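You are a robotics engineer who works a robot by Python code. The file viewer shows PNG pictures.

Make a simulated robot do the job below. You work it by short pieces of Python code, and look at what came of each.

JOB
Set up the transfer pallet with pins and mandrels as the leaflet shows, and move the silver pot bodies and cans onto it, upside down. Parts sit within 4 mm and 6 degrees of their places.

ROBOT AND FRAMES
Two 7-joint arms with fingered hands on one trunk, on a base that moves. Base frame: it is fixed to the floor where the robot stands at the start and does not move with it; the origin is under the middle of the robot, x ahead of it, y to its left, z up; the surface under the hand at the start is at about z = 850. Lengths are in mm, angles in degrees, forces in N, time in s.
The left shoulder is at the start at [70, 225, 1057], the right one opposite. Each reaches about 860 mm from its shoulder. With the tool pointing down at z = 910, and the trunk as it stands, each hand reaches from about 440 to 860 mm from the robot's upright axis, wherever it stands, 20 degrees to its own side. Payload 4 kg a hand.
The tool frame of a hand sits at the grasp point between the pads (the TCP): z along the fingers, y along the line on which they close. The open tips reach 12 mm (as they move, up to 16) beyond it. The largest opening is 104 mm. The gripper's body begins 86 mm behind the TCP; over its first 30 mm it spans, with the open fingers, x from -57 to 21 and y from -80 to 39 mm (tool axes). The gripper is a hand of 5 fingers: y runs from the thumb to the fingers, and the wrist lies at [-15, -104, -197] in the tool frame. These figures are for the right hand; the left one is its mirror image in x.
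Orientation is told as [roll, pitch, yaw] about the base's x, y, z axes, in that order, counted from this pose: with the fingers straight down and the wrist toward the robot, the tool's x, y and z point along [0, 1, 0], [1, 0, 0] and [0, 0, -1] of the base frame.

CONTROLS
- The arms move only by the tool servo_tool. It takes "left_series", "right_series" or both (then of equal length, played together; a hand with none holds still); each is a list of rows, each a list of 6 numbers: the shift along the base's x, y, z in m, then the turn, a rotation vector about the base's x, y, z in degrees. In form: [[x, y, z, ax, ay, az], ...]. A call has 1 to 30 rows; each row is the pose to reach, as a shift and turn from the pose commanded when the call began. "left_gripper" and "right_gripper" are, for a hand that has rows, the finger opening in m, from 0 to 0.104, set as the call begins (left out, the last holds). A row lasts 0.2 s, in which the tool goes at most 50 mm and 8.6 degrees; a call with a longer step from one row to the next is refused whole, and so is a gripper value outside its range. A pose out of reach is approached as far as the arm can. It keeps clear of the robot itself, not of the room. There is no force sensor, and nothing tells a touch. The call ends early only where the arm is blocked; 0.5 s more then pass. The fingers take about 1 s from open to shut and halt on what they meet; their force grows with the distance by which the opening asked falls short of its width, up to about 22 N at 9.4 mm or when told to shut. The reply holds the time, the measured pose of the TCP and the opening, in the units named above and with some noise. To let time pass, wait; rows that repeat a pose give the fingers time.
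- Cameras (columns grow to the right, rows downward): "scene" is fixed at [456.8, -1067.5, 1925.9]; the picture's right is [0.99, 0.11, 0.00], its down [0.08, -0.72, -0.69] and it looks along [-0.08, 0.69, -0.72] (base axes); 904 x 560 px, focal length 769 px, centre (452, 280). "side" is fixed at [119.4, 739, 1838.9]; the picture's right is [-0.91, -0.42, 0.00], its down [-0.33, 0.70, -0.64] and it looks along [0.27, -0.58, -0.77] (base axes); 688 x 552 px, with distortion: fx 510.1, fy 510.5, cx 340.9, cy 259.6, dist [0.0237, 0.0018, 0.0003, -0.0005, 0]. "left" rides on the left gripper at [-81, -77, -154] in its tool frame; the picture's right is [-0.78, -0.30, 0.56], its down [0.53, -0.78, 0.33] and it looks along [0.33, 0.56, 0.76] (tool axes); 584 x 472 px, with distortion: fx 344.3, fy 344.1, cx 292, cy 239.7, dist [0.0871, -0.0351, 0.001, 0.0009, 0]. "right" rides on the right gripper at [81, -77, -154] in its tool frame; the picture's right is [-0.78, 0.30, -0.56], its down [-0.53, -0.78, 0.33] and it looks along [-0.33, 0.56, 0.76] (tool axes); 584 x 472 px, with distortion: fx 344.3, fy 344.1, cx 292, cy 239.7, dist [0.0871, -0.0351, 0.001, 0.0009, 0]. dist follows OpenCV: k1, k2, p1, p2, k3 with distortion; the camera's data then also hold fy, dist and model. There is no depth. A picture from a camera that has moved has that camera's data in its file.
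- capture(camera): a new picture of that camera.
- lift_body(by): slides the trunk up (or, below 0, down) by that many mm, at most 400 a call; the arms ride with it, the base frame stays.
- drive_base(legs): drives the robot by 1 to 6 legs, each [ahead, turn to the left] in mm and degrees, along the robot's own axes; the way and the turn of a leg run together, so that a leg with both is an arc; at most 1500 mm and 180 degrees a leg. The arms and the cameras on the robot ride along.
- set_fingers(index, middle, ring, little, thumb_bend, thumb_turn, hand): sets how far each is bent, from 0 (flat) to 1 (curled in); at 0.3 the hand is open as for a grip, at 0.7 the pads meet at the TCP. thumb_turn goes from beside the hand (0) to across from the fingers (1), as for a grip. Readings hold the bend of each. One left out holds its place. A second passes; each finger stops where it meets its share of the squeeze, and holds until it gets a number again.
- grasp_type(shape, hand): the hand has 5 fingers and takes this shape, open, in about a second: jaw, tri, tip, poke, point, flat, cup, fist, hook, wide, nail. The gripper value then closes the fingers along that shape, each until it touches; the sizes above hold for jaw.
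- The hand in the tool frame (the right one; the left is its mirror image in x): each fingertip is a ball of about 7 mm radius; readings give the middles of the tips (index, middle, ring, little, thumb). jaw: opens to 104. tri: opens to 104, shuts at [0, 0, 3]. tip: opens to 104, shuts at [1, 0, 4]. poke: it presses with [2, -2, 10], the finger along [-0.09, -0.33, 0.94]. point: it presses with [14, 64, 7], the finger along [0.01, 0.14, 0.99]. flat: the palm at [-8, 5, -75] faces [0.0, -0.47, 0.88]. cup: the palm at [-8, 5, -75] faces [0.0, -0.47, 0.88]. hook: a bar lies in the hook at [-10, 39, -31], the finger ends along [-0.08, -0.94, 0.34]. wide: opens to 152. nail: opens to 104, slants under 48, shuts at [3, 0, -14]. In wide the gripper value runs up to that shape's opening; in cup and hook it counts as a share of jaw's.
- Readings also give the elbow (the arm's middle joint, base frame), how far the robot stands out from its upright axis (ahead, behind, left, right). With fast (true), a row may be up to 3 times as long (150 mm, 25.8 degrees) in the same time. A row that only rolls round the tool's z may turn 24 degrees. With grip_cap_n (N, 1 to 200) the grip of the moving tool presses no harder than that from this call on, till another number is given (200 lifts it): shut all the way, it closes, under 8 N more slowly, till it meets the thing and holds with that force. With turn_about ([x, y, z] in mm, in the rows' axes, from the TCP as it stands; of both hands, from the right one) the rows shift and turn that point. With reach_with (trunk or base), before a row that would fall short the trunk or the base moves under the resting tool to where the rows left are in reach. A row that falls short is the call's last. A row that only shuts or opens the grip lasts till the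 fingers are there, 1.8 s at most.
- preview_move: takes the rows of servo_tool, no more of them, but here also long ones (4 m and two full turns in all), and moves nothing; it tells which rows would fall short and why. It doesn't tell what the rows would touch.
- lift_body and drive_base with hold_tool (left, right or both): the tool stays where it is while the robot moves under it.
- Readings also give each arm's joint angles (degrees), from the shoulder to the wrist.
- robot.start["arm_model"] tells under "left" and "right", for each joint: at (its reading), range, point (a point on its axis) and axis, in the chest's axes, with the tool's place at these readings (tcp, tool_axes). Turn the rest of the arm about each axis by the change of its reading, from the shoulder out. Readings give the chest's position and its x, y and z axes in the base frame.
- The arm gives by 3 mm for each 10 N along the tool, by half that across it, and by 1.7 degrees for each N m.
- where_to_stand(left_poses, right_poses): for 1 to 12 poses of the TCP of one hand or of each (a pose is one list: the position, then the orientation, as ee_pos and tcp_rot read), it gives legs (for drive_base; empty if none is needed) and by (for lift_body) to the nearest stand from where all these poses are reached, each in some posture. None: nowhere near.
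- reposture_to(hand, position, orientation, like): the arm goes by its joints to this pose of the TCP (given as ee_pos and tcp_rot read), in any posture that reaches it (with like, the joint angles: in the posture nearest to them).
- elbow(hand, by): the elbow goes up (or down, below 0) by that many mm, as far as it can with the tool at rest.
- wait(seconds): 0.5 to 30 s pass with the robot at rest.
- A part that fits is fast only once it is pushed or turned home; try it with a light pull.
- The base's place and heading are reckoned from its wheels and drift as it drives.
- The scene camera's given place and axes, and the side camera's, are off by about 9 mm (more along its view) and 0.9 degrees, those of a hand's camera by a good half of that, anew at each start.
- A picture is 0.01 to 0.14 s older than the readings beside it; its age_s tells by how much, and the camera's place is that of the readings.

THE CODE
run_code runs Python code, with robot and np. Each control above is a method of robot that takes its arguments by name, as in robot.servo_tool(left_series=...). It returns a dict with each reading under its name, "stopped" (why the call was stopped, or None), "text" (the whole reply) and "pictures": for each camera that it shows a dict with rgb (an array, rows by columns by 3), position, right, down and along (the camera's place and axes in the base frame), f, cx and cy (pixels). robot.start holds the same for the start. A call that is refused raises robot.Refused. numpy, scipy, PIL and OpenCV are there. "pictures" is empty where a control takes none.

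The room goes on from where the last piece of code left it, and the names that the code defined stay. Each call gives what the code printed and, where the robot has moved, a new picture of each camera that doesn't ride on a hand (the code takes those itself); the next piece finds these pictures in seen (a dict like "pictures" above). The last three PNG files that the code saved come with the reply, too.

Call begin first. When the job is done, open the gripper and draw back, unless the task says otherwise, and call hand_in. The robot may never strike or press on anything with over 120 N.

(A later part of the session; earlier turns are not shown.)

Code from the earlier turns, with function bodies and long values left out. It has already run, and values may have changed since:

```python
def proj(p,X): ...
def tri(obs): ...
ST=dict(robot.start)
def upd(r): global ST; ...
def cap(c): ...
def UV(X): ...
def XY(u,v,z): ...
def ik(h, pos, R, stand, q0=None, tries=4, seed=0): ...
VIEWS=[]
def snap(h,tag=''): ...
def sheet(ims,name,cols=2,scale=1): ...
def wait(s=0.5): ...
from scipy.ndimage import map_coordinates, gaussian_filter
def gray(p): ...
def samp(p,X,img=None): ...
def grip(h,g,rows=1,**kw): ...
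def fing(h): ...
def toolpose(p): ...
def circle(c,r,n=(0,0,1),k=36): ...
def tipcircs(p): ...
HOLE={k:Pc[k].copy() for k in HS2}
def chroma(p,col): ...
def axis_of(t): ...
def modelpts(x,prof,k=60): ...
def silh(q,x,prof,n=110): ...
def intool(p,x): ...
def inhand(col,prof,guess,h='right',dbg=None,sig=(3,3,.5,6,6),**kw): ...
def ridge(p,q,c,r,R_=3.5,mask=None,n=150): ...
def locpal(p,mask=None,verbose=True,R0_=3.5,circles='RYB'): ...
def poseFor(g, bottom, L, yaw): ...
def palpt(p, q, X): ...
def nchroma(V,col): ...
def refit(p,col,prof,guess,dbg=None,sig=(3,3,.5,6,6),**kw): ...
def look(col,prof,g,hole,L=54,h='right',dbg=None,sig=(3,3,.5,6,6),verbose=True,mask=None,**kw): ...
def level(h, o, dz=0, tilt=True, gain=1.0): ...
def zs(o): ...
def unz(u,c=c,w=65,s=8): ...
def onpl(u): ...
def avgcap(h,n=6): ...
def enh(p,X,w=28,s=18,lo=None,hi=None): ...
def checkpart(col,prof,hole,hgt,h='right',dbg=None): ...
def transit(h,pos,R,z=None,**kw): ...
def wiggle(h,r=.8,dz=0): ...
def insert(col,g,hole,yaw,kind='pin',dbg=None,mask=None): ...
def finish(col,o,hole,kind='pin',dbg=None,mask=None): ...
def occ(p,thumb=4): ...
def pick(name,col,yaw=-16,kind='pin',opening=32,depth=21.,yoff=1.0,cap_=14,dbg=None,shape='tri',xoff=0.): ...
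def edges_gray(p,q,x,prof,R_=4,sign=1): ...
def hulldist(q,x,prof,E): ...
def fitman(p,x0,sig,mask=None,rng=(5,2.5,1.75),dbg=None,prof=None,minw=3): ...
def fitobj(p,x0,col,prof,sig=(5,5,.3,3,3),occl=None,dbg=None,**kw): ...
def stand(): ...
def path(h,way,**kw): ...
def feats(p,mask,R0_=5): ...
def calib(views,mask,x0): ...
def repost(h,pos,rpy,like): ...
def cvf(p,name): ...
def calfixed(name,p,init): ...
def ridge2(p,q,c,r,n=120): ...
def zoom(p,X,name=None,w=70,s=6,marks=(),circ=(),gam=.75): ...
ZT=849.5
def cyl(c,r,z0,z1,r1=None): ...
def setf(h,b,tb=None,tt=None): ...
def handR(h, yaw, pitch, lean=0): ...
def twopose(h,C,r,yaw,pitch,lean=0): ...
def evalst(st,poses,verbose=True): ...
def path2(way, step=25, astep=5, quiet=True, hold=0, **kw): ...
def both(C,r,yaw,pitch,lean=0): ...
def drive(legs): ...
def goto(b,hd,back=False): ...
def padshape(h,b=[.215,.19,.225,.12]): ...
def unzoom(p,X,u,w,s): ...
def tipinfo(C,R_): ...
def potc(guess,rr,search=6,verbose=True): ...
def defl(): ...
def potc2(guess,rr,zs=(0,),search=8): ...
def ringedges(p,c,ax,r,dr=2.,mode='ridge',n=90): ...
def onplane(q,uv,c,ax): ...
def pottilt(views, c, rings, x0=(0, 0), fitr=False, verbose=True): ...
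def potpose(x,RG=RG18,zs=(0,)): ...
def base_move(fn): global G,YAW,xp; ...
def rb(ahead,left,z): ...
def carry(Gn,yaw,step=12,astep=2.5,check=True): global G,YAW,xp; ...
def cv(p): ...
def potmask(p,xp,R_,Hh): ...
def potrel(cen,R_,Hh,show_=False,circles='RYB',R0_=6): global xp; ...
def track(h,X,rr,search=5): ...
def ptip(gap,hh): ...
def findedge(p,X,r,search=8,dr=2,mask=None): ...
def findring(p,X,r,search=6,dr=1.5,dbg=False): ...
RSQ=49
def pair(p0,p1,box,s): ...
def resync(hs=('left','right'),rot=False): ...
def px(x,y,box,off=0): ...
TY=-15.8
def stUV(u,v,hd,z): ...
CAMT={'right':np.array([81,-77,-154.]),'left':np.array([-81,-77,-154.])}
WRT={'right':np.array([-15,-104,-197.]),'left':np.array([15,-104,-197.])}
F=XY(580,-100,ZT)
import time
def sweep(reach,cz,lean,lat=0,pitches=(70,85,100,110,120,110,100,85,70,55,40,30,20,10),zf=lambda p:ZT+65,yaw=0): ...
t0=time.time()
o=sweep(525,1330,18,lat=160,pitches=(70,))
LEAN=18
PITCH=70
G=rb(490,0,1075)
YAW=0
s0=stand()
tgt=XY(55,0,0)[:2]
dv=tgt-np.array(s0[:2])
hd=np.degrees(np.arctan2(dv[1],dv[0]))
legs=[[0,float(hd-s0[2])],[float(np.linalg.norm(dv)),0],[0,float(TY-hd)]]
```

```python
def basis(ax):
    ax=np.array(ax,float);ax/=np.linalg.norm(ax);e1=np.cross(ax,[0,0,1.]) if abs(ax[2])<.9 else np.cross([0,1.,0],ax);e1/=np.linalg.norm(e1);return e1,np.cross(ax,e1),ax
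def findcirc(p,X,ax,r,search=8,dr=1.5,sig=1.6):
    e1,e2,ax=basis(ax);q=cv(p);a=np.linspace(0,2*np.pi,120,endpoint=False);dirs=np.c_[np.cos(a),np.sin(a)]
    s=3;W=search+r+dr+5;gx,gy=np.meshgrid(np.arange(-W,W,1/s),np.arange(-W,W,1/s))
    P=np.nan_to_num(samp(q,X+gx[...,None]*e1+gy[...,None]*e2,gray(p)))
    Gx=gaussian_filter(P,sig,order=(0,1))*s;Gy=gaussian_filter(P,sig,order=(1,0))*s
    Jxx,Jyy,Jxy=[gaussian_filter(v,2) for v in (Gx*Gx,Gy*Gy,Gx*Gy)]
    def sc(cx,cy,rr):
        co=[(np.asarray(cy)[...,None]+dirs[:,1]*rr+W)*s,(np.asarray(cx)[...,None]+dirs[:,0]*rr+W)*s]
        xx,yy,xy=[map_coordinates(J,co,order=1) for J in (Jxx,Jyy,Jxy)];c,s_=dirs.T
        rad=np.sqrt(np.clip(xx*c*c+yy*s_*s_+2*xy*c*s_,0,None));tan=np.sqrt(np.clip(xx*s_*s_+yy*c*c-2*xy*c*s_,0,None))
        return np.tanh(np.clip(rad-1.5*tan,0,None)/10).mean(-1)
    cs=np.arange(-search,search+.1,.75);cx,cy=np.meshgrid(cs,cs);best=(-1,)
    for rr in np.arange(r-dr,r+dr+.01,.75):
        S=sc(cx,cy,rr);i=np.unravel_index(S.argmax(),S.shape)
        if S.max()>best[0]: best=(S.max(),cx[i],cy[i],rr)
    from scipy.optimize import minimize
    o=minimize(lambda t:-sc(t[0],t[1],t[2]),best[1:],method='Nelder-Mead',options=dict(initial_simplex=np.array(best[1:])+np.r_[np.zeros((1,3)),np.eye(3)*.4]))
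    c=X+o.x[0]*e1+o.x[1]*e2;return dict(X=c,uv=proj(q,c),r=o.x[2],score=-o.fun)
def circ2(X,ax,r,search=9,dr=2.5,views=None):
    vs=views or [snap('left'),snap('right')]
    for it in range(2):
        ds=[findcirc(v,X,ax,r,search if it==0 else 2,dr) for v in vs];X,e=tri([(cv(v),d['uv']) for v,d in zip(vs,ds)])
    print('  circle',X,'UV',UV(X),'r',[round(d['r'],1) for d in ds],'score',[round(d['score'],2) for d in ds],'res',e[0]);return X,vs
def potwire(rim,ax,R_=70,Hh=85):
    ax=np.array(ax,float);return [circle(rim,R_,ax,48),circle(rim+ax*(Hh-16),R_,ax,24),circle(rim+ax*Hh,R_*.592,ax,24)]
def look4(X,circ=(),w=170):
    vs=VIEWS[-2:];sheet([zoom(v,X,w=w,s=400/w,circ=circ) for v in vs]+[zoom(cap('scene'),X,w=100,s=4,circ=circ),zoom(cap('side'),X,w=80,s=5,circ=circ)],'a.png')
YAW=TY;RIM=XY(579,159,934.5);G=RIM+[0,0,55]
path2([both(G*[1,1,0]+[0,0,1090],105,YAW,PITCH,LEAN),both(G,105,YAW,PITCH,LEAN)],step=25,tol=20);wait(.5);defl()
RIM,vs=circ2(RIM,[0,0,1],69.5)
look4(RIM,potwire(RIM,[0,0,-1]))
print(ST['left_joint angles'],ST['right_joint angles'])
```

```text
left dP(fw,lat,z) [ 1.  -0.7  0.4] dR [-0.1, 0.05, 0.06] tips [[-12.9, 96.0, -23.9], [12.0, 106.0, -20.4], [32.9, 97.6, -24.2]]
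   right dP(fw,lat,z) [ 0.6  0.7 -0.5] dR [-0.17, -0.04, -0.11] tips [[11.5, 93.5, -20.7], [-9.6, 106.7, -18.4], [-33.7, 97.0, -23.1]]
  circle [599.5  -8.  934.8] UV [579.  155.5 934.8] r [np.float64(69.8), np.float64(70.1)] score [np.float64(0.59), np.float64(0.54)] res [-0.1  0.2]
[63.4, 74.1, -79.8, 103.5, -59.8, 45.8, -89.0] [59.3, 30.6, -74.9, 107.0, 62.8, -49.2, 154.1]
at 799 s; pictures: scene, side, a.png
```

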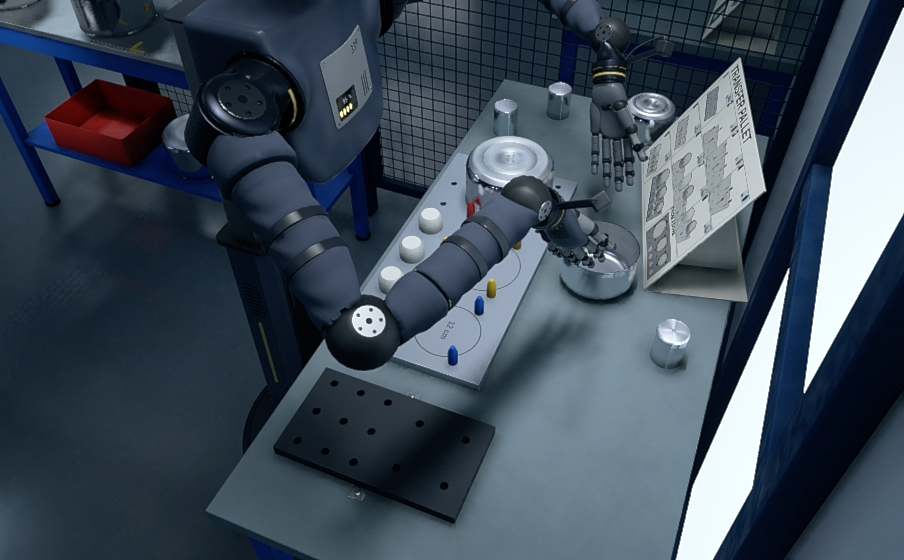

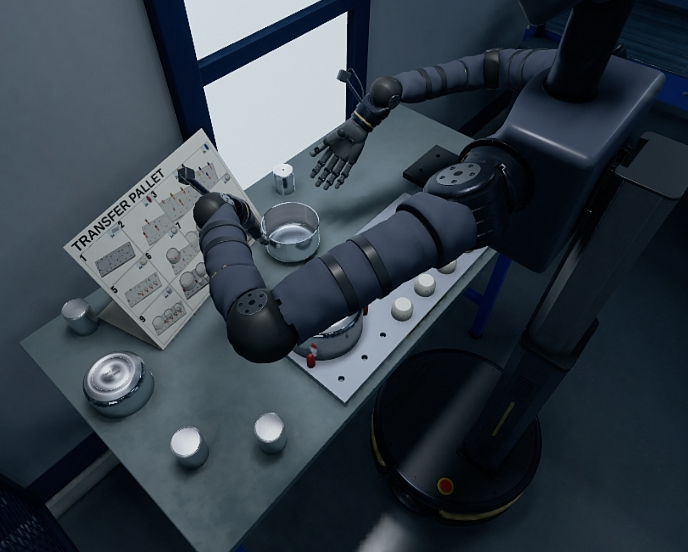

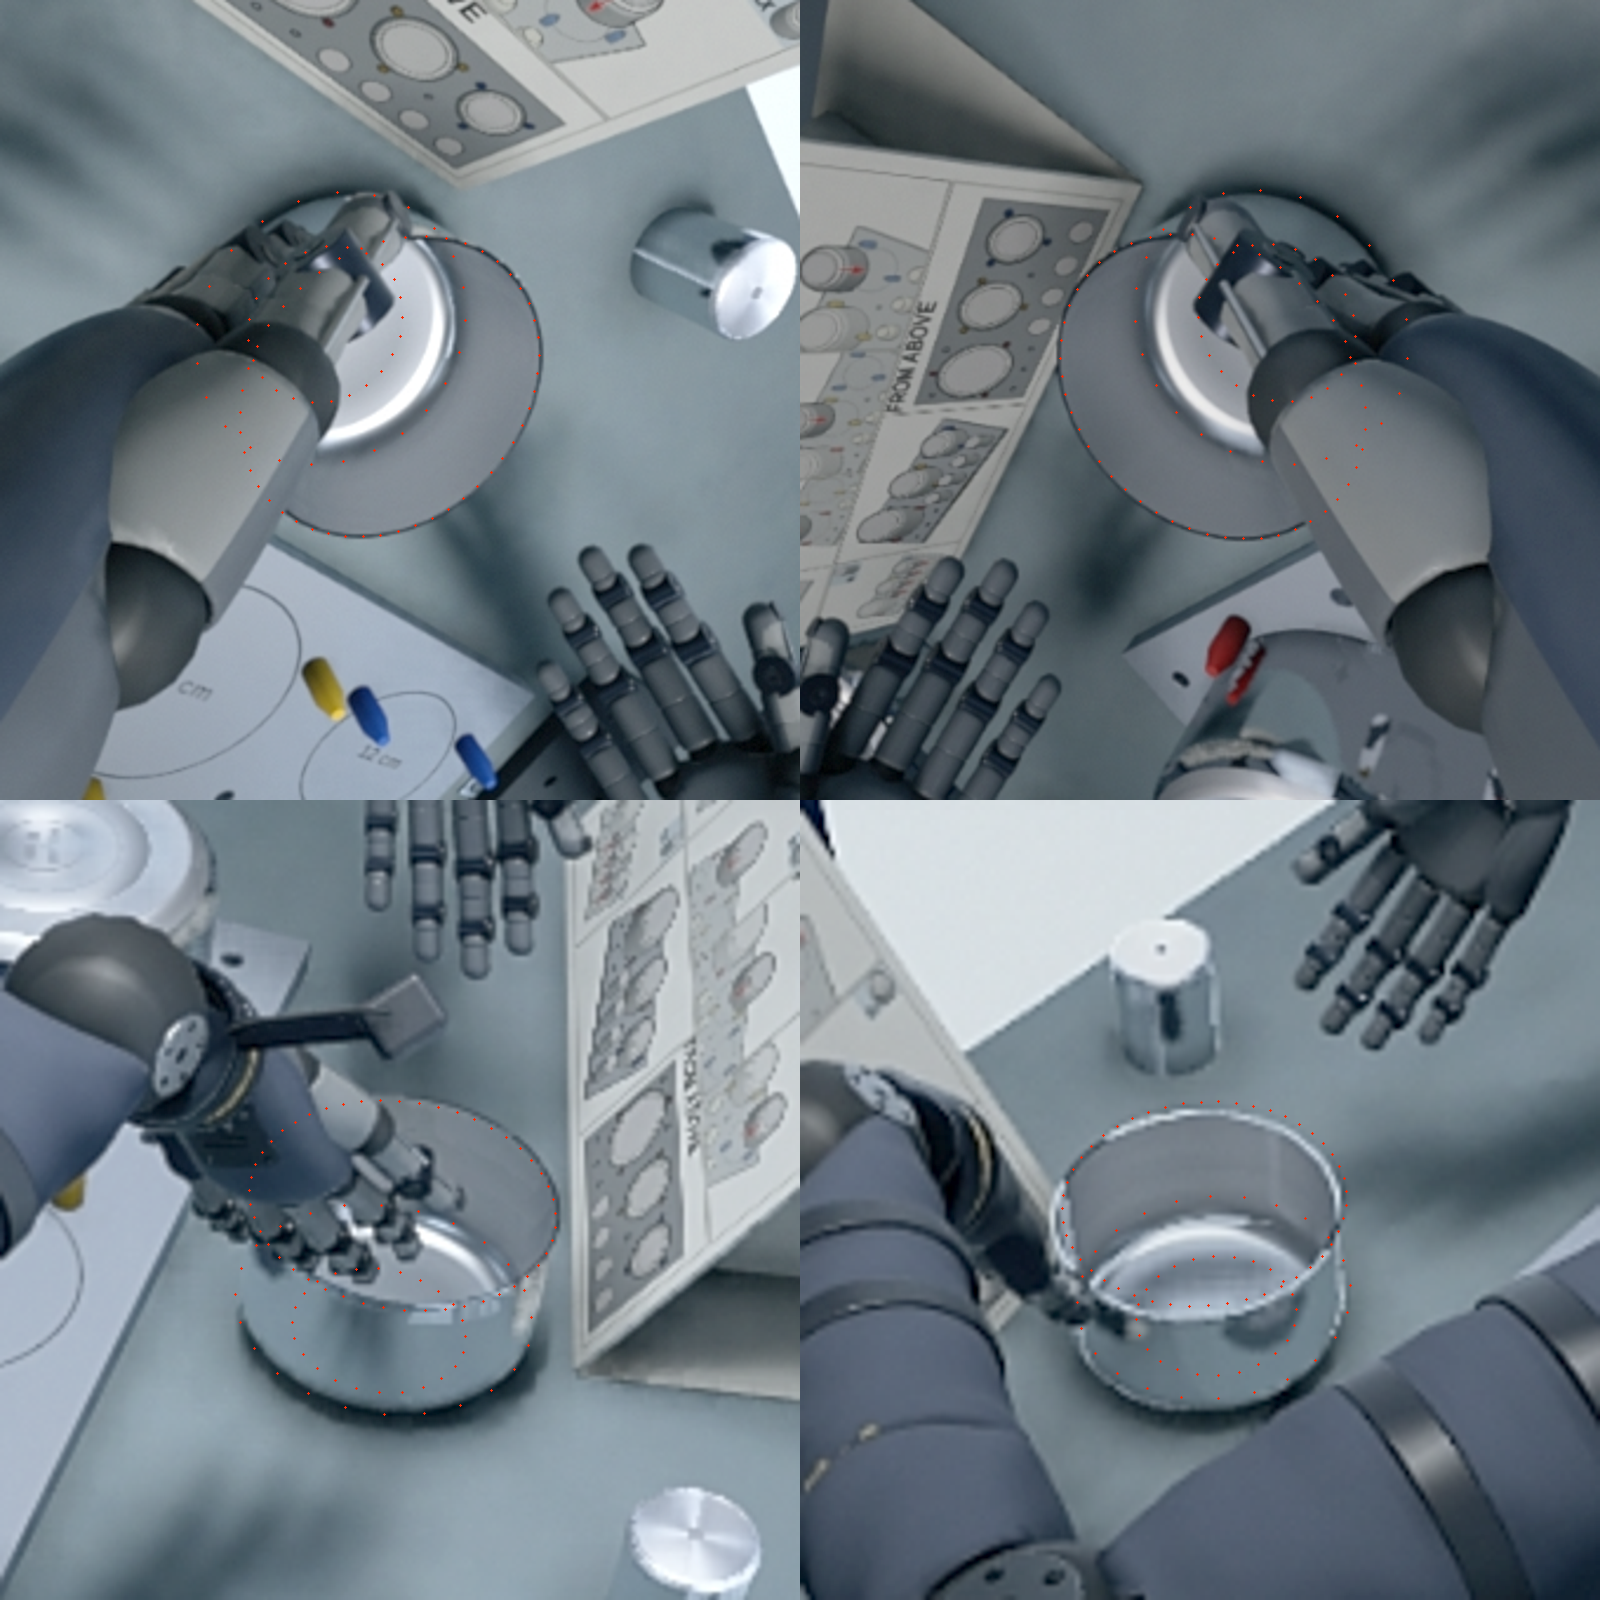

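```python
def axes():
    f=np.array([np.cos(np.radians(YAW)),np.sin(np.radians(YAW)),0]);return f,np.array([-f[1],f[0],0])
def hands(Gn=None,r=None,pitch=None,yaw=None,step=15,astep=4):
    # two-hand move, interpolated in grip coordinates so that the squeeze stays constant
    global G,RSQ,PITCH,YAW
    Gn=G if Gn is None else np.array(Gn,float);r=RSQ if r is None else r;pitch=PITCH if pitch is None else pitch;yaw=YAW if yaw is None else yaw
    k=max(1,int(np.ceil(max(np.linalg.norm(Gn-G)/step,abs(r-RSQ)/(3 if min(r,RSQ)<RPOT+6 else step),abs(pitch-PITCH)/astep,abs(yaw-YAW)/astep))));k=k+2 if k>3 else k
    ss=np.linspace(0,1,k+1)[1:];ss=.5*ss+.5*(1-np.cos(np.pi*ss))/2
    path2([both(G+(Gn-G)*s,RSQ+(r-RSQ)*s,YAW+(yaw-YAW)*s,PITCH+(pitch-PITCH)*s,LEAN) for s in ss],step=45,astep=8,tol=36)
    G,RSQ,PITCH,YAW=Gn,r,pitch,yaw
RPOT=70;RSQ=105;fw,lat=axes()
C=np.r_[RIM[:2],ZT]
hands(C+fw*3+[0,0,90],88);hands(C+fw*3+[0,0,42]);hands(r=78);wait(.5);tipinfo(C,70)
hands(r=67);wait(.5)
for h in ('left','right'): upd(robot.set_fingers(index=.3,ring=.3,hand=h))
RIM,vs=circ2(RIM,[0,0,1],70);tipinfo(np.r_[RIM[:2],ZT],70)
hands(r=54);wait(.5);RIM,vs=circ2(RIM,[0,0,1],70);defl()
hands(G+[0,0,8]);wait(.5);RIM,vs=circ2(RIM+[0,0,6],[0,0,1],70);defl()
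look4(RIM,potwire(RIM,[0,0,-1]))
```

```text
left gap to wall [ 8.2  4.   9.3 28.5] h [58.5 40.2 41.5 57. ] fw [ 20.2   0.3 -22.4] bend [0.0, 0.0, 0.0] arm defl -0.1 rot [-0.   0.2  0. ]
   right gap to wall [ 6.1  3.7  8.8 28.5] h [58.3 38.5 40.  53.6] fw [ 20.8   5.6 -20.6] bend [0.01, 0.0, 0.0] arm defl 1.0 rot [-0.2  0.  -0.2]
  circle [606.  -11.  939.3] UV [586.1 154.5 939.3] r [np.float64(68.7), np.float64(70.7)] score [np.float64(0.76), np.float64(0.73)] res [-0.1  0.1]
   left gap to wall [-3.4 -1.  -4.  30.6] h [57.4 40.9 50.3 55.2] fw [  3.8  -3.5 -23.6] bend [0.06, 0.03, 0.11] arm defl 7.2 rot [ 1.7 -0.2  0.5]
   right gap to wall [-0.4 -0.8 -1.3 29.8] h [57.8 39.5 47.9 52.5] fw [ 13.6  -1.2 -20.9] bend [0.05, 0.03, 0.09] arm defl -7.1 rot [-2.   0.7 -0.8]
  circle [607.9 -11.2 937.1] UV [588.  154.8 937.1] r [np.float64(68.4), np.float64(69.1)] score [np.float64(0.82), np.float64(0.8)] res [ 1.2 -1.4]
   left dP(fw,lat,z) [ 1.6 15.5 -2.8] dR [3.47, 0.22, 1.11] tips [[0.7, 91.1, -18.4], [10.5, 104.1, -16.9], [26.2, 88.3, -15.2]]
   right dP(fw,lat,z) [  7.4 -13.3  -6. ] dR [-3.99, -0.11, -1.41] tips [[10.8, 90.9, -18.1], [-8.4, 103.6, -16.9], [-27.2, 91.1, -17.1]]
  circle [608.1 -12.1 943.2] UV [588.4 154.  943.2] r [np.float64(68.9), np.float64(69.7)] score [np.float64(0.78), np.float64(0.74)] res [ 0.5 -0.6]
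   left dP(fw,lat,z) [ 3.3 14.6 -3.7] dR [3.46, 0.32, 1.12] tips [[0.7, 91.1, -18.4], [10.5, 104.1, -16.9], [26.2, 88.3, -15.2]]
   right dP(fw,lat,z) [  6.9 -13.5  -7.8] dR [-4.01, 0.18, -1.43] tips [[10.6, 91.7, -19.1], [-8.4, 103.6, -16.9], [-25.0, 90.6, -17.3]]
at 812 s; pictures: scene, side, a.png
```

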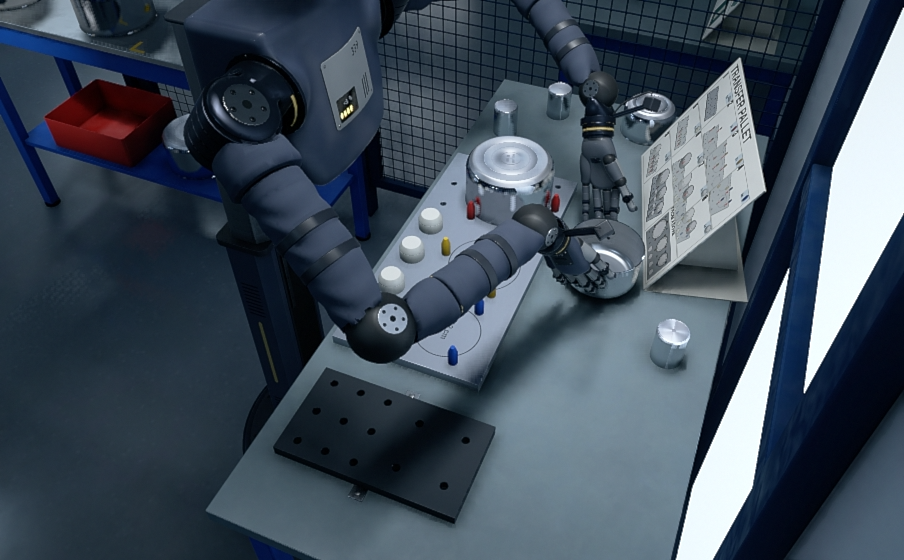

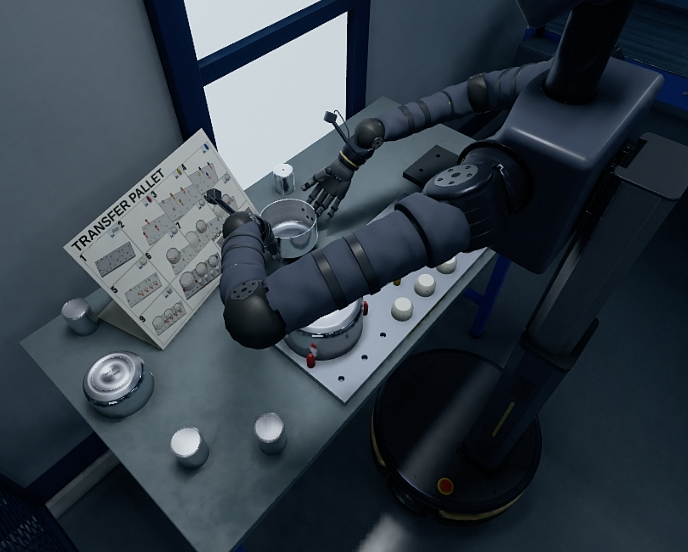

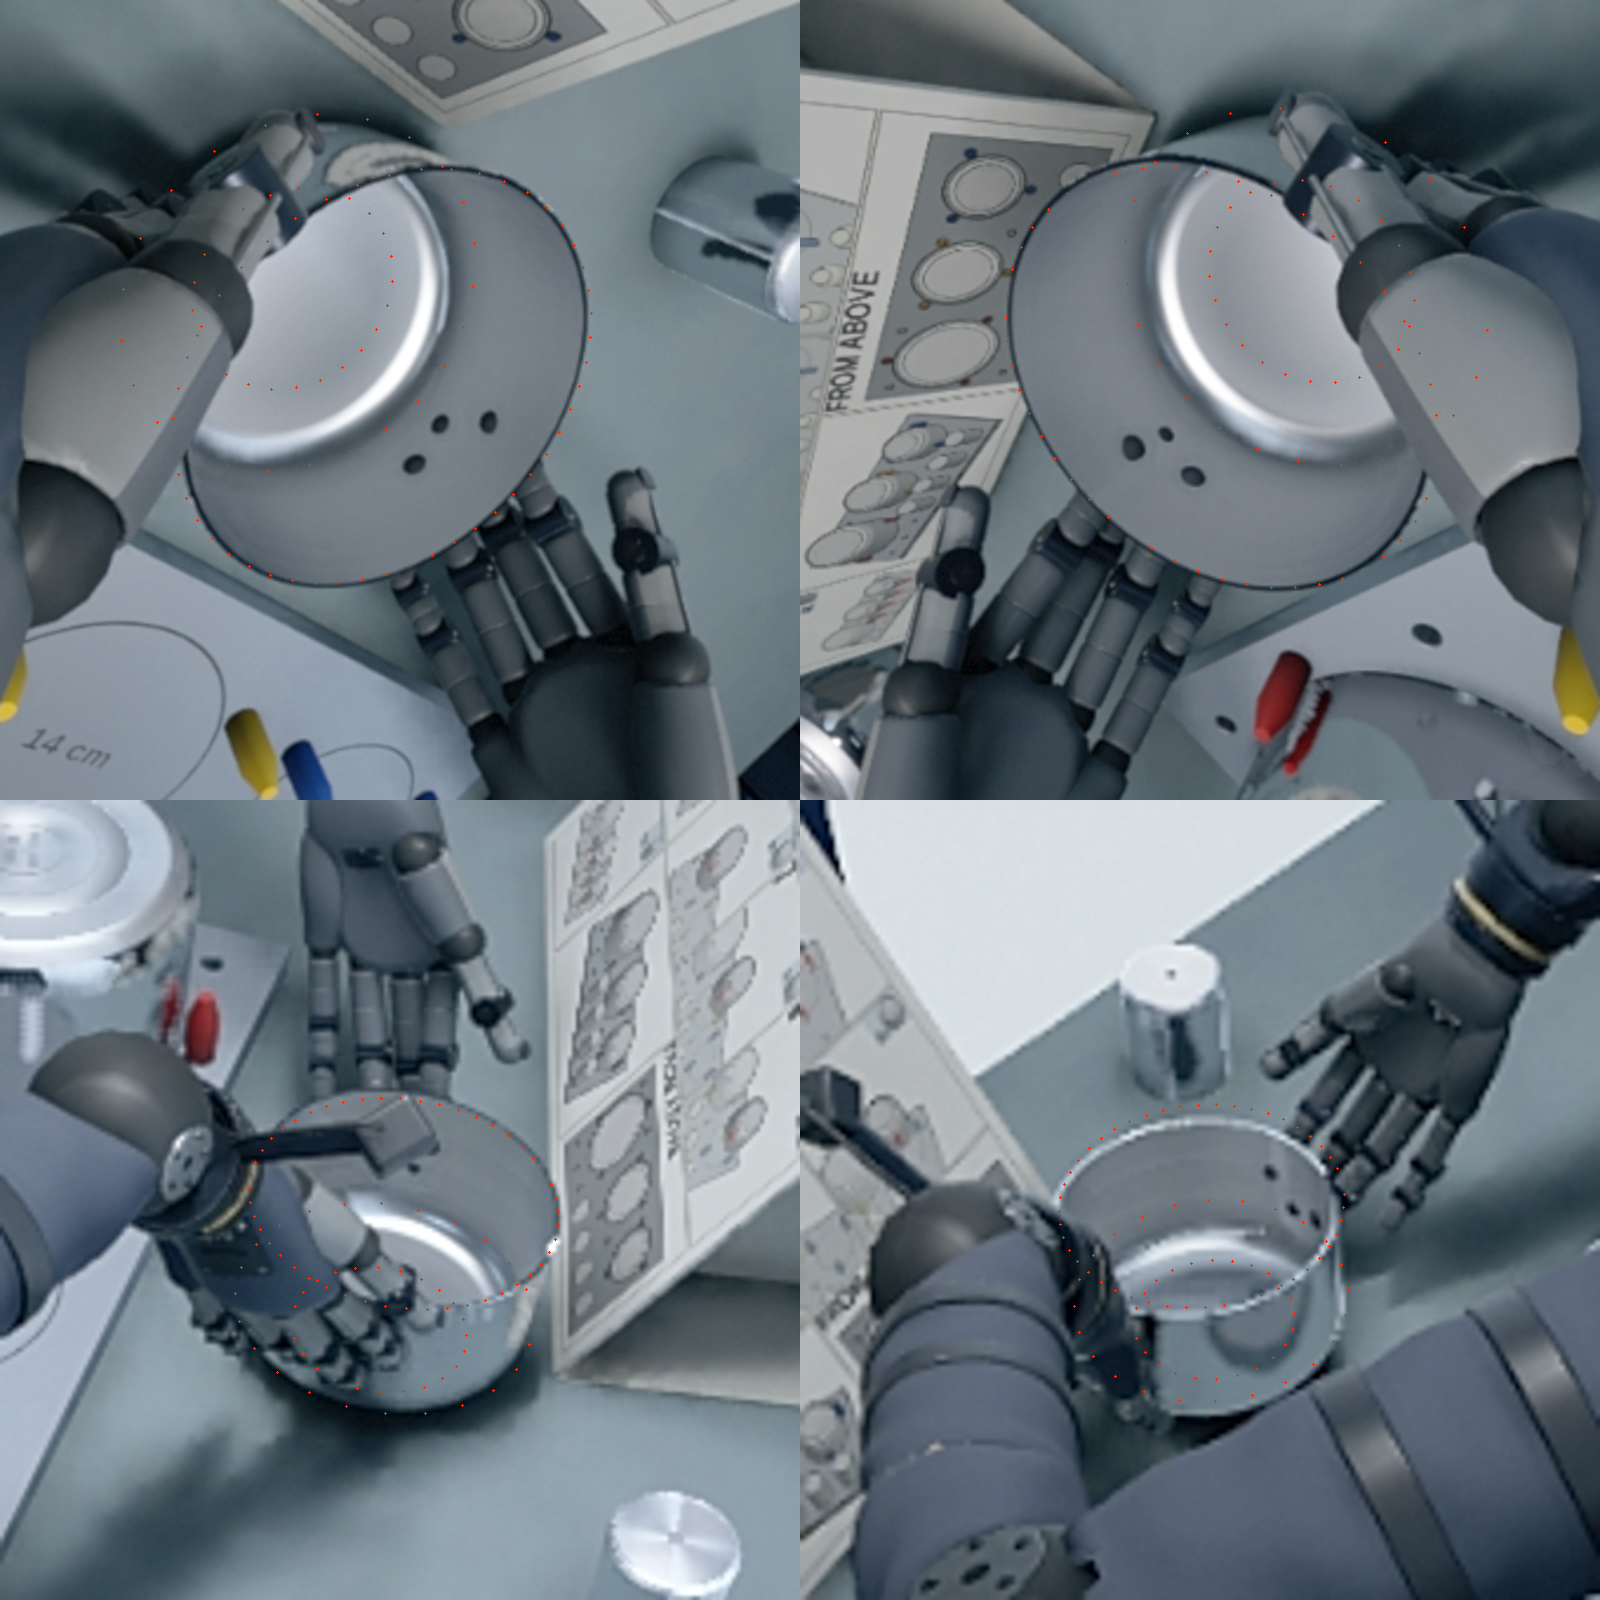

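```python
def rimfit(X,ax,r=70,views=None):
    # rim circle: centre and axis from both hand cameras
    vs=views or [snap('left'),snap('right')];ax=np.array(ax,float);e1,e2,ax=basis(ax)
    a=np.linspace(0,2*np.pi,120,endpoint=False);Js=[]
    from scipy.optimize import minimize
    def score(t,Js):
        n=ax+e1*t[3]/60+e2*t[4]/60;b1,b2,n=basis(n);pts=X+t[:3]+(r+t[5])*(np.cos(a)[:,None]*b1+np.sin(a)[:,None]*b2);tot=0
        for v,q,J in Js:
            uv=proj(q,pts);tg=np.roll(uv,-1,0)-np.roll(uv,1,0);tg/=np.linalg.norm(tg,axis=1)[:,None];c,s_=tg[:,1],-tg[:,0]
            xx,yy,xy=[map_coordinates(j,[uv[:,1],uv[:,0]],order=1) for j in J]
            rad=np.sqrt(np.clip(xx*c*c+yy*s_*s_+2*xy*c*s_,0,None));tan=np.sqrt(np.clip(xx*s_*s_+yy*c*c-2*xy*c*s_,0,None))
            tot+=np.tanh(np.clip(rad-1.5*tan,0,None)/8).mean()
        return -tot/len(Js)+.01*t[5]**2
    t=np.zeros(6)
    for sg,st_ in ((3,3),(1.6,1.5),(.8,.6)):
        Js=[]
        for v in vs:
            P=gray(v).astype(float);Gx=gaussian_filter(P,.7,order=(0,1));Gy=gaussian_filter(P,.7,order=(1,0));Js.append((v,cv(v),[gaussian_filter(j,sg) for j in (Gx*Gx,Gy*Gy,Gx*Gy)]))
        o=minimize(score,t,args=(Js,),method='Nelder-Mead',options=dict(initial_simplex=t+np.r_[np.zeros((1,6)),np.eye(6)*st_],maxfev=900,xatol=.05,fatol=1e-4));t=o.x
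    n=ax+e1*t[3]/60+e2*t[4]/60;n/=np.linalg.norm(n);f,l=axes()
    print('  rim UV',UV(X+t[:3]),'axis(fw,lat,z)',np.round([n@f,n@l,n[2]],3).tolist(),'r',round(r+t[5],1),'score',round(-o.fun,2));return X+t[:3],n
RIM,AX=rimfit(RIM,[0,0,1])
F=XY(578,-75,G[2]+5)
path2([both(G+(F-G)*s,RSQ,YAW,PITCH,LEAN) for s in np.linspace(.1,1,10)],preview=True)
d=F-G;hands(G+[0,0,5]-fw*3);hands(G+(F-G)*.5,step=12);wait(.5)
RIM2,AX2=rimfit(RIM+(G-(F-d)),AX);defl()
hands(F,step=12);wait(.5);RIM,AX=rimfit(RIM+d,AX);defl()
look4(RIM,potwire(RIM,-AX))
```

```text
rim UV [590.1 152.3 942.9] axis(fw,lat,z) [0.058, -0.028, 0.998] r 69.4 score 0.81
every row is in reach
left fingertips at the last pose, as now bent (base frame): [[554.0, -180.0, 921.0], [548.0, -178.0, 904.0], [528.0, -177.0, 914.0], [503.0, -150.0, 919.0], [584.0, -165.0, 970.0]]
right fingertips at the last pose, as now bent (base frame): [[537.0, -287.0, 922.0], [523.0, -283.0, 903.0], [505.0, -275.0, 910.0], [467.0, -282.0, 917.0], [545.0, -311.0, 968.0]]
  rim UV [585.1  39.3 948.6] axis(fw,lat,z) [0.059, -0.032, 0.998] r 69.2 score 0.82
   left dP(fw,lat,z) [ 3.1 14.7 -6.3] dR [3.57, 0.56, 1.11] tips [[0.7, 91.1, -18.4], [10.5, 104.1, -16.9], [26.2, 88.3, -15.2]]
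   right dP(fw,lat,z) [  4.7 -11.6  -5.3] dR [-3.82, 0.09, -1.38] tips [[10.6, 91.7, -19.1], [-9.8, 104.0, -17.5], [-26.0, 91.9, -16.9]]
  rim UV [583.8 -77.8 947.4] axis(fw,lat,z) [0.045, -0.014, 0.999] r 69.6 score 0.82
   left dP(fw,lat,z) [ 2.  13.9 -6.4] dR [3.82, 0.52, 1.1] tips [[0.7, 91.1, -18.4], [10.5, 104.1, -16.9], [26.2, 88.3, -15.2]]
   right dP(fw,lat,z) [  3.9 -14.1  -5.1] dR [-3.86, 0.11, -1.26] tips [[10.6, 91.7, -19.1], [-10.1, 104.8, -18.7], [-26.8, 91.0, -17.1]]
at 819 s; pictures: scene, side, a.png
```

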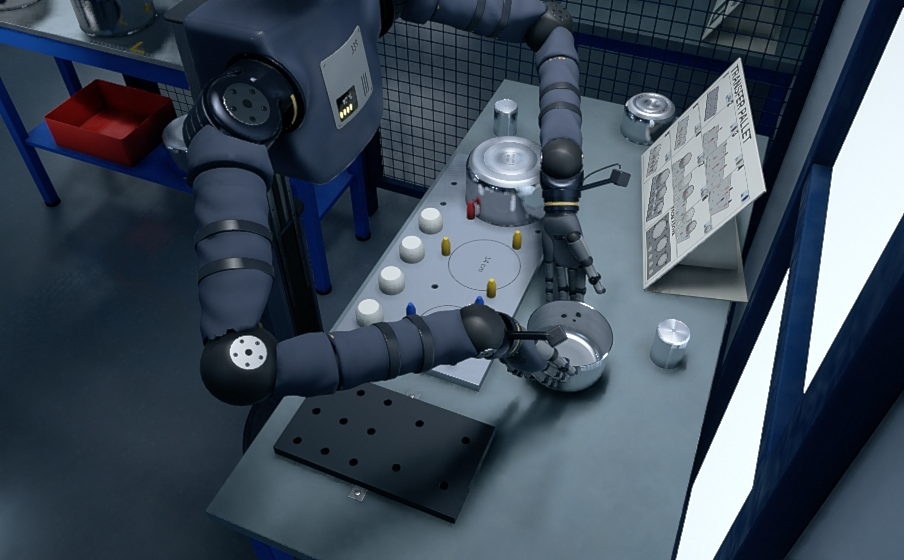

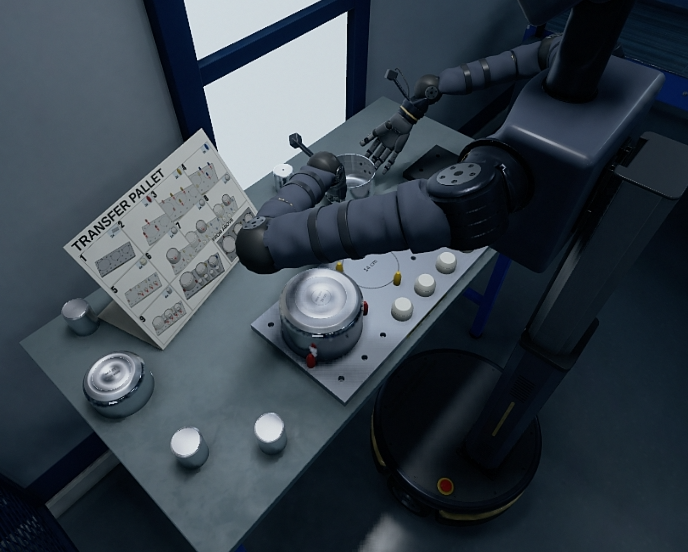

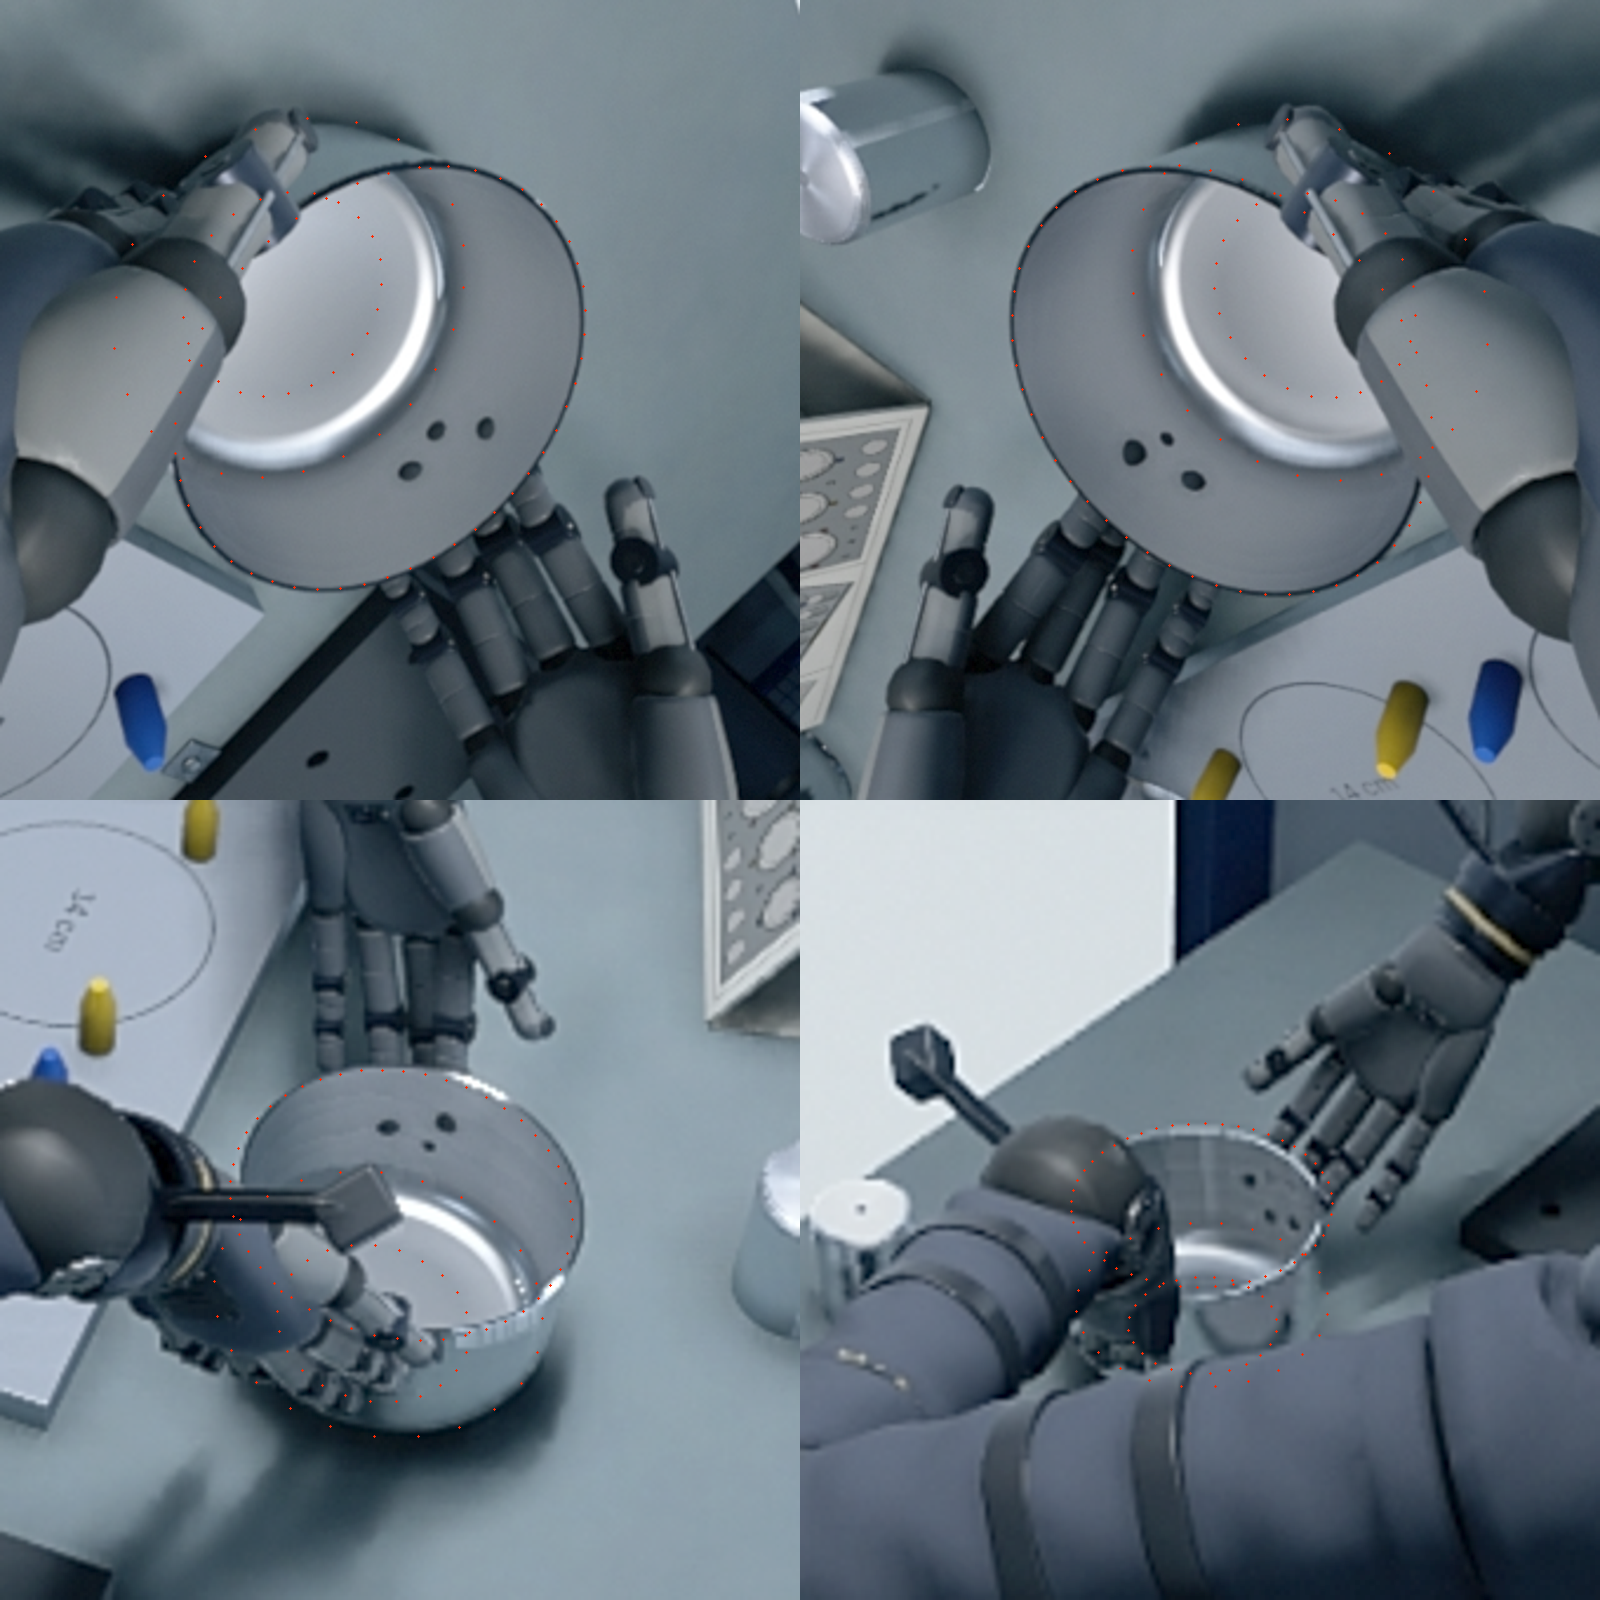

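```python
PITCH0=PITCH
hands(G-[0,0,8],pitch=68);hands(G-[0,0,6]);wait(.5);RIM,AX=rimfit(RIM-[0,0,12],[0,0,1]);defl()
hands(r=62);wait(.5);RIM,AX=rimfit(RIM,[0,0,1])
for h in ('left','right'): upd(robot.set_fingers(index=0,ring=0,hand=h))
RIM,AX=rimfit(RIM,[0,0,1])
hands(r=76);wait(.5);RIM,AX=rimfit(RIM,[0,0,1])
for h in ('left','right'): upd(robot.grasp_type(shape='flat',hand=h))
hands(r=90);wait(.5);RIM,AX=rimfit(RIM,[0,0,1]);defl()
C=np.r_[RIM[:2],ZT]
path2([both(C+[0,0,36],90,YAW,p,LEAN) for p in (80,90,100,112)],preview=True)
```

```text
rim UV [583.  -78.7 935.8] axis(fw,lat,z) [-0.018, -0.024, 1.0] r 69.4 score 0.81
   left dP(fw,lat,z) [ 4.2 11.5 -5.3] dR [3.99, 0.25, 1.31] tips [[0.7, 91.1, -18.4], [10.5, 104.1, -16.9], [26.2, 88.3, -15.2]]
   right dP(fw,lat,z) [  4.1 -14.   -4.8] dR [-3.72, -0.15, -1.51] tips [[10.6, 91.7, -19.1], [-10.1, 104.8, -18.7], [-26.8, 91.0, -17.1]]
  rim UV [583.6 -75.2 936.5] axis(fw,lat,z) [0.024, -0.009, 1.0] r 69.2 score 0.86
  rim UV [581.6 -77.4 933. ] axis(fw,lat,z) [-0.009, -0.007, 1.0] r 70.1 score 0.78
  rim UV [578.6 -75.7 935.4] axis(fw,lat,z) [-0.001, -0.01, 1.0] r 68.9 score 0.83
  rim UV [578.4 -75.  934.6] axis(fw,lat,z) [-0.015, 0.004, 1.0] r 69.2 score 0.94
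   left dP(fw,lat,z) [0.2 0.2 0.7] dR [0.13, 0.08, -0.03] tips [[-11.3, 92.9, -21.8], [9.5, 106.5, -19.1], [33.0, 98.0, -23.5]]
   right dP(fw,lat,z) [ 1.5  0.8 -1.7] dR [-0.13, -0.06, -0.05] tips [[10.9, 94.2, -21.4], [-11.3, 105.5, -20.1], [-31.9, 98.9, -23.7]]
every row is in reach
left fingertips at the last pose, as now bent (base frame): [[582.0, -148.0, 889.0], [559.0, -142.0, 885.0], [543.0, -133.0, 901.0], [534.0, -121.0, 932.0], [628.0, -140.0, 915.0]]
right fingertips at the last pose, as now bent (base frame): [[534.0, -326.0, 886.0], [509.0, -320.0, 883.0], [493.0, -318.0, 899.0], [479.0, -323.0, 930.0], [569.0, -356.0, 913.0]]
at 830 s; pictures: scene, side
```

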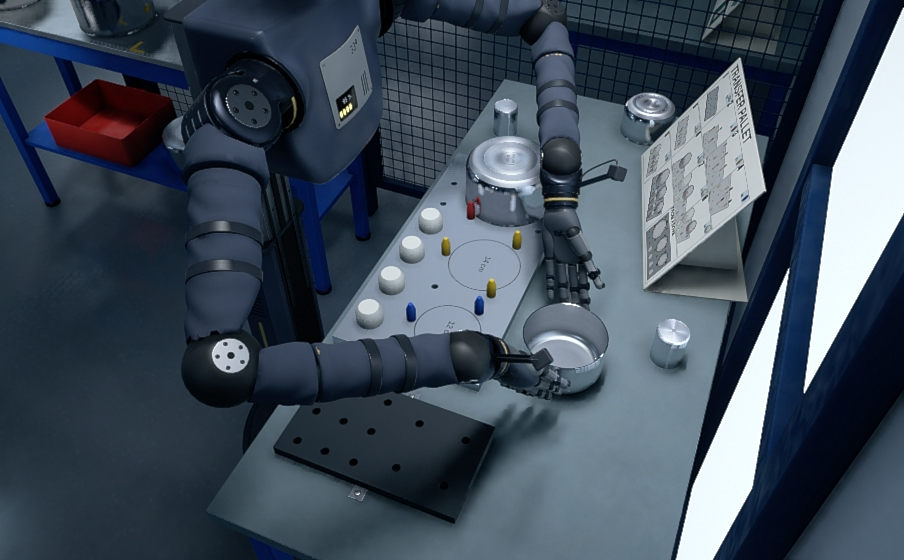

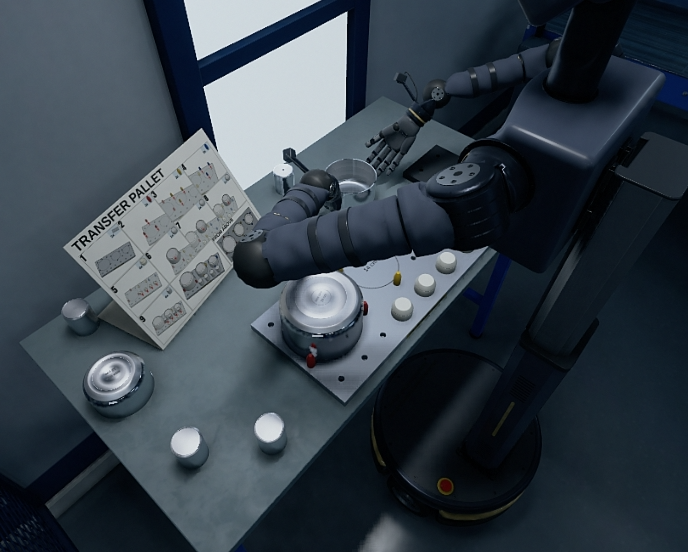

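```python
def qs(): print('  p',round(PITCH),'L',ST['left_joint angles'],'R',ST['right_joint angles'],'elb z',ST['left_elbow'][2],ST['right_elbow'][2],'chest',ST['chest position'][2])
hands(C+[0,0,40],90,112);wait(.5);qs();defl();s1=(cap('scene'),cap('side'))
for p,hh in ((90,70),(70,85),(50,85),(35,85),(22,78)):
    hands(C+[0,0,hh],92,p);qs()
wait(.5);defl();s2=(cap('scene'),cap('side'));a,b=snap('left'),snap('right')
sheet([zoom(s1[0],C+[0,0,90],w=180,s=2.2),zoom(s1[1],C+[0,0,90],w=120,s=3.3),zoom(a,C+[0,0,60],w=230,s=1.7),zoom(b,C+[0,0,60],w=230,s=1.7)],'a.png')
```

```text
p 112 L [66.3, 20.2, -86.8, 55.8, -55.6, 67.7, -61.8] R [61.2, 33.7, -75.2, 54.4, 119.4, -80.9, 108.2] elb z 1203.2 1199.2 chest 1330.6
   left dP(fw,lat,z) [ 0.2 -0.3  2. ] dR [-0.07, 0.01, -0.04] tips [[-11.3, 92.9, -21.8], [9.5, 106.5, -19.1], [33.0, 98.0, -23.5]]
   right dP(fw,lat,z) [ 1.2 -0.5 -1.2] dR [-0.26, -0.18, -0.13] tips [[10.9, 94.2, -21.4], [-11.3, 105.5, -20.1], [-31.9, 98.9, -23.7]]
  p 90 L [70.8, 34.5, -93.0, 88.6, -72.3, 43.4, -51.4] R [57.8, 51.2, -74.1, 87.4, 111.3, -58.3, 109.8] elb z 1234.6 1217.7 chest 1331.8
  p 70 L [71.5, 41.2, -99.0, 106.7, -109.0, 27.5, -29.3] R [51.4, 61.3, -73.4, 105.5, 98.7, -38.5, 108.5] elb z 1247.0 1227.0 chest 1331.8
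  p 50 L [51.4, 44.7, -87.2, 115.4, -156.2, 29.1, -13.3] R [41.3, 66.6, -74.9, 114.0, 77.5, -15.6, 108.9] elb z 1176.5 1220.9 chest 1332.1
  p 35 L [16.3, 38.2, -55.4, 115.7, -163.4, 28.1, -44.5] R [20.0, 65.0, -60.2, 114.1, 49.5, -3.7, 116.6] elb z 1073.8 1186.7 chest 1329.7
  p 22 L [0.9, 30.4, -44.0, 110.0, -165.0, 14.7, -67.1] R [4.9, 58.5, -49.7, 108.6, 40.1, 7.6, 107.2] elb z 1038.8 1148.1 chest 1330.1
   left dP(fw,lat,z) [0.9 0.1 0.8] dR [0.03, 0.13, -0.2] tips [[-11.3, 92.9, -21.8], [9.5, 106.5, -19.1], [33.0, 98.0, -23.5]]
   right dP(fw,lat,z) [ 1.9 -1.3 -1. ] dR [0.03, 0.08, -0.09] tips [[10.9, 94.2, -21.4], [-11.3, 105.5, -20.1], [-32.1, 97.9, -23.9]]
at 843 s; pictures: scene, side, a.png
```

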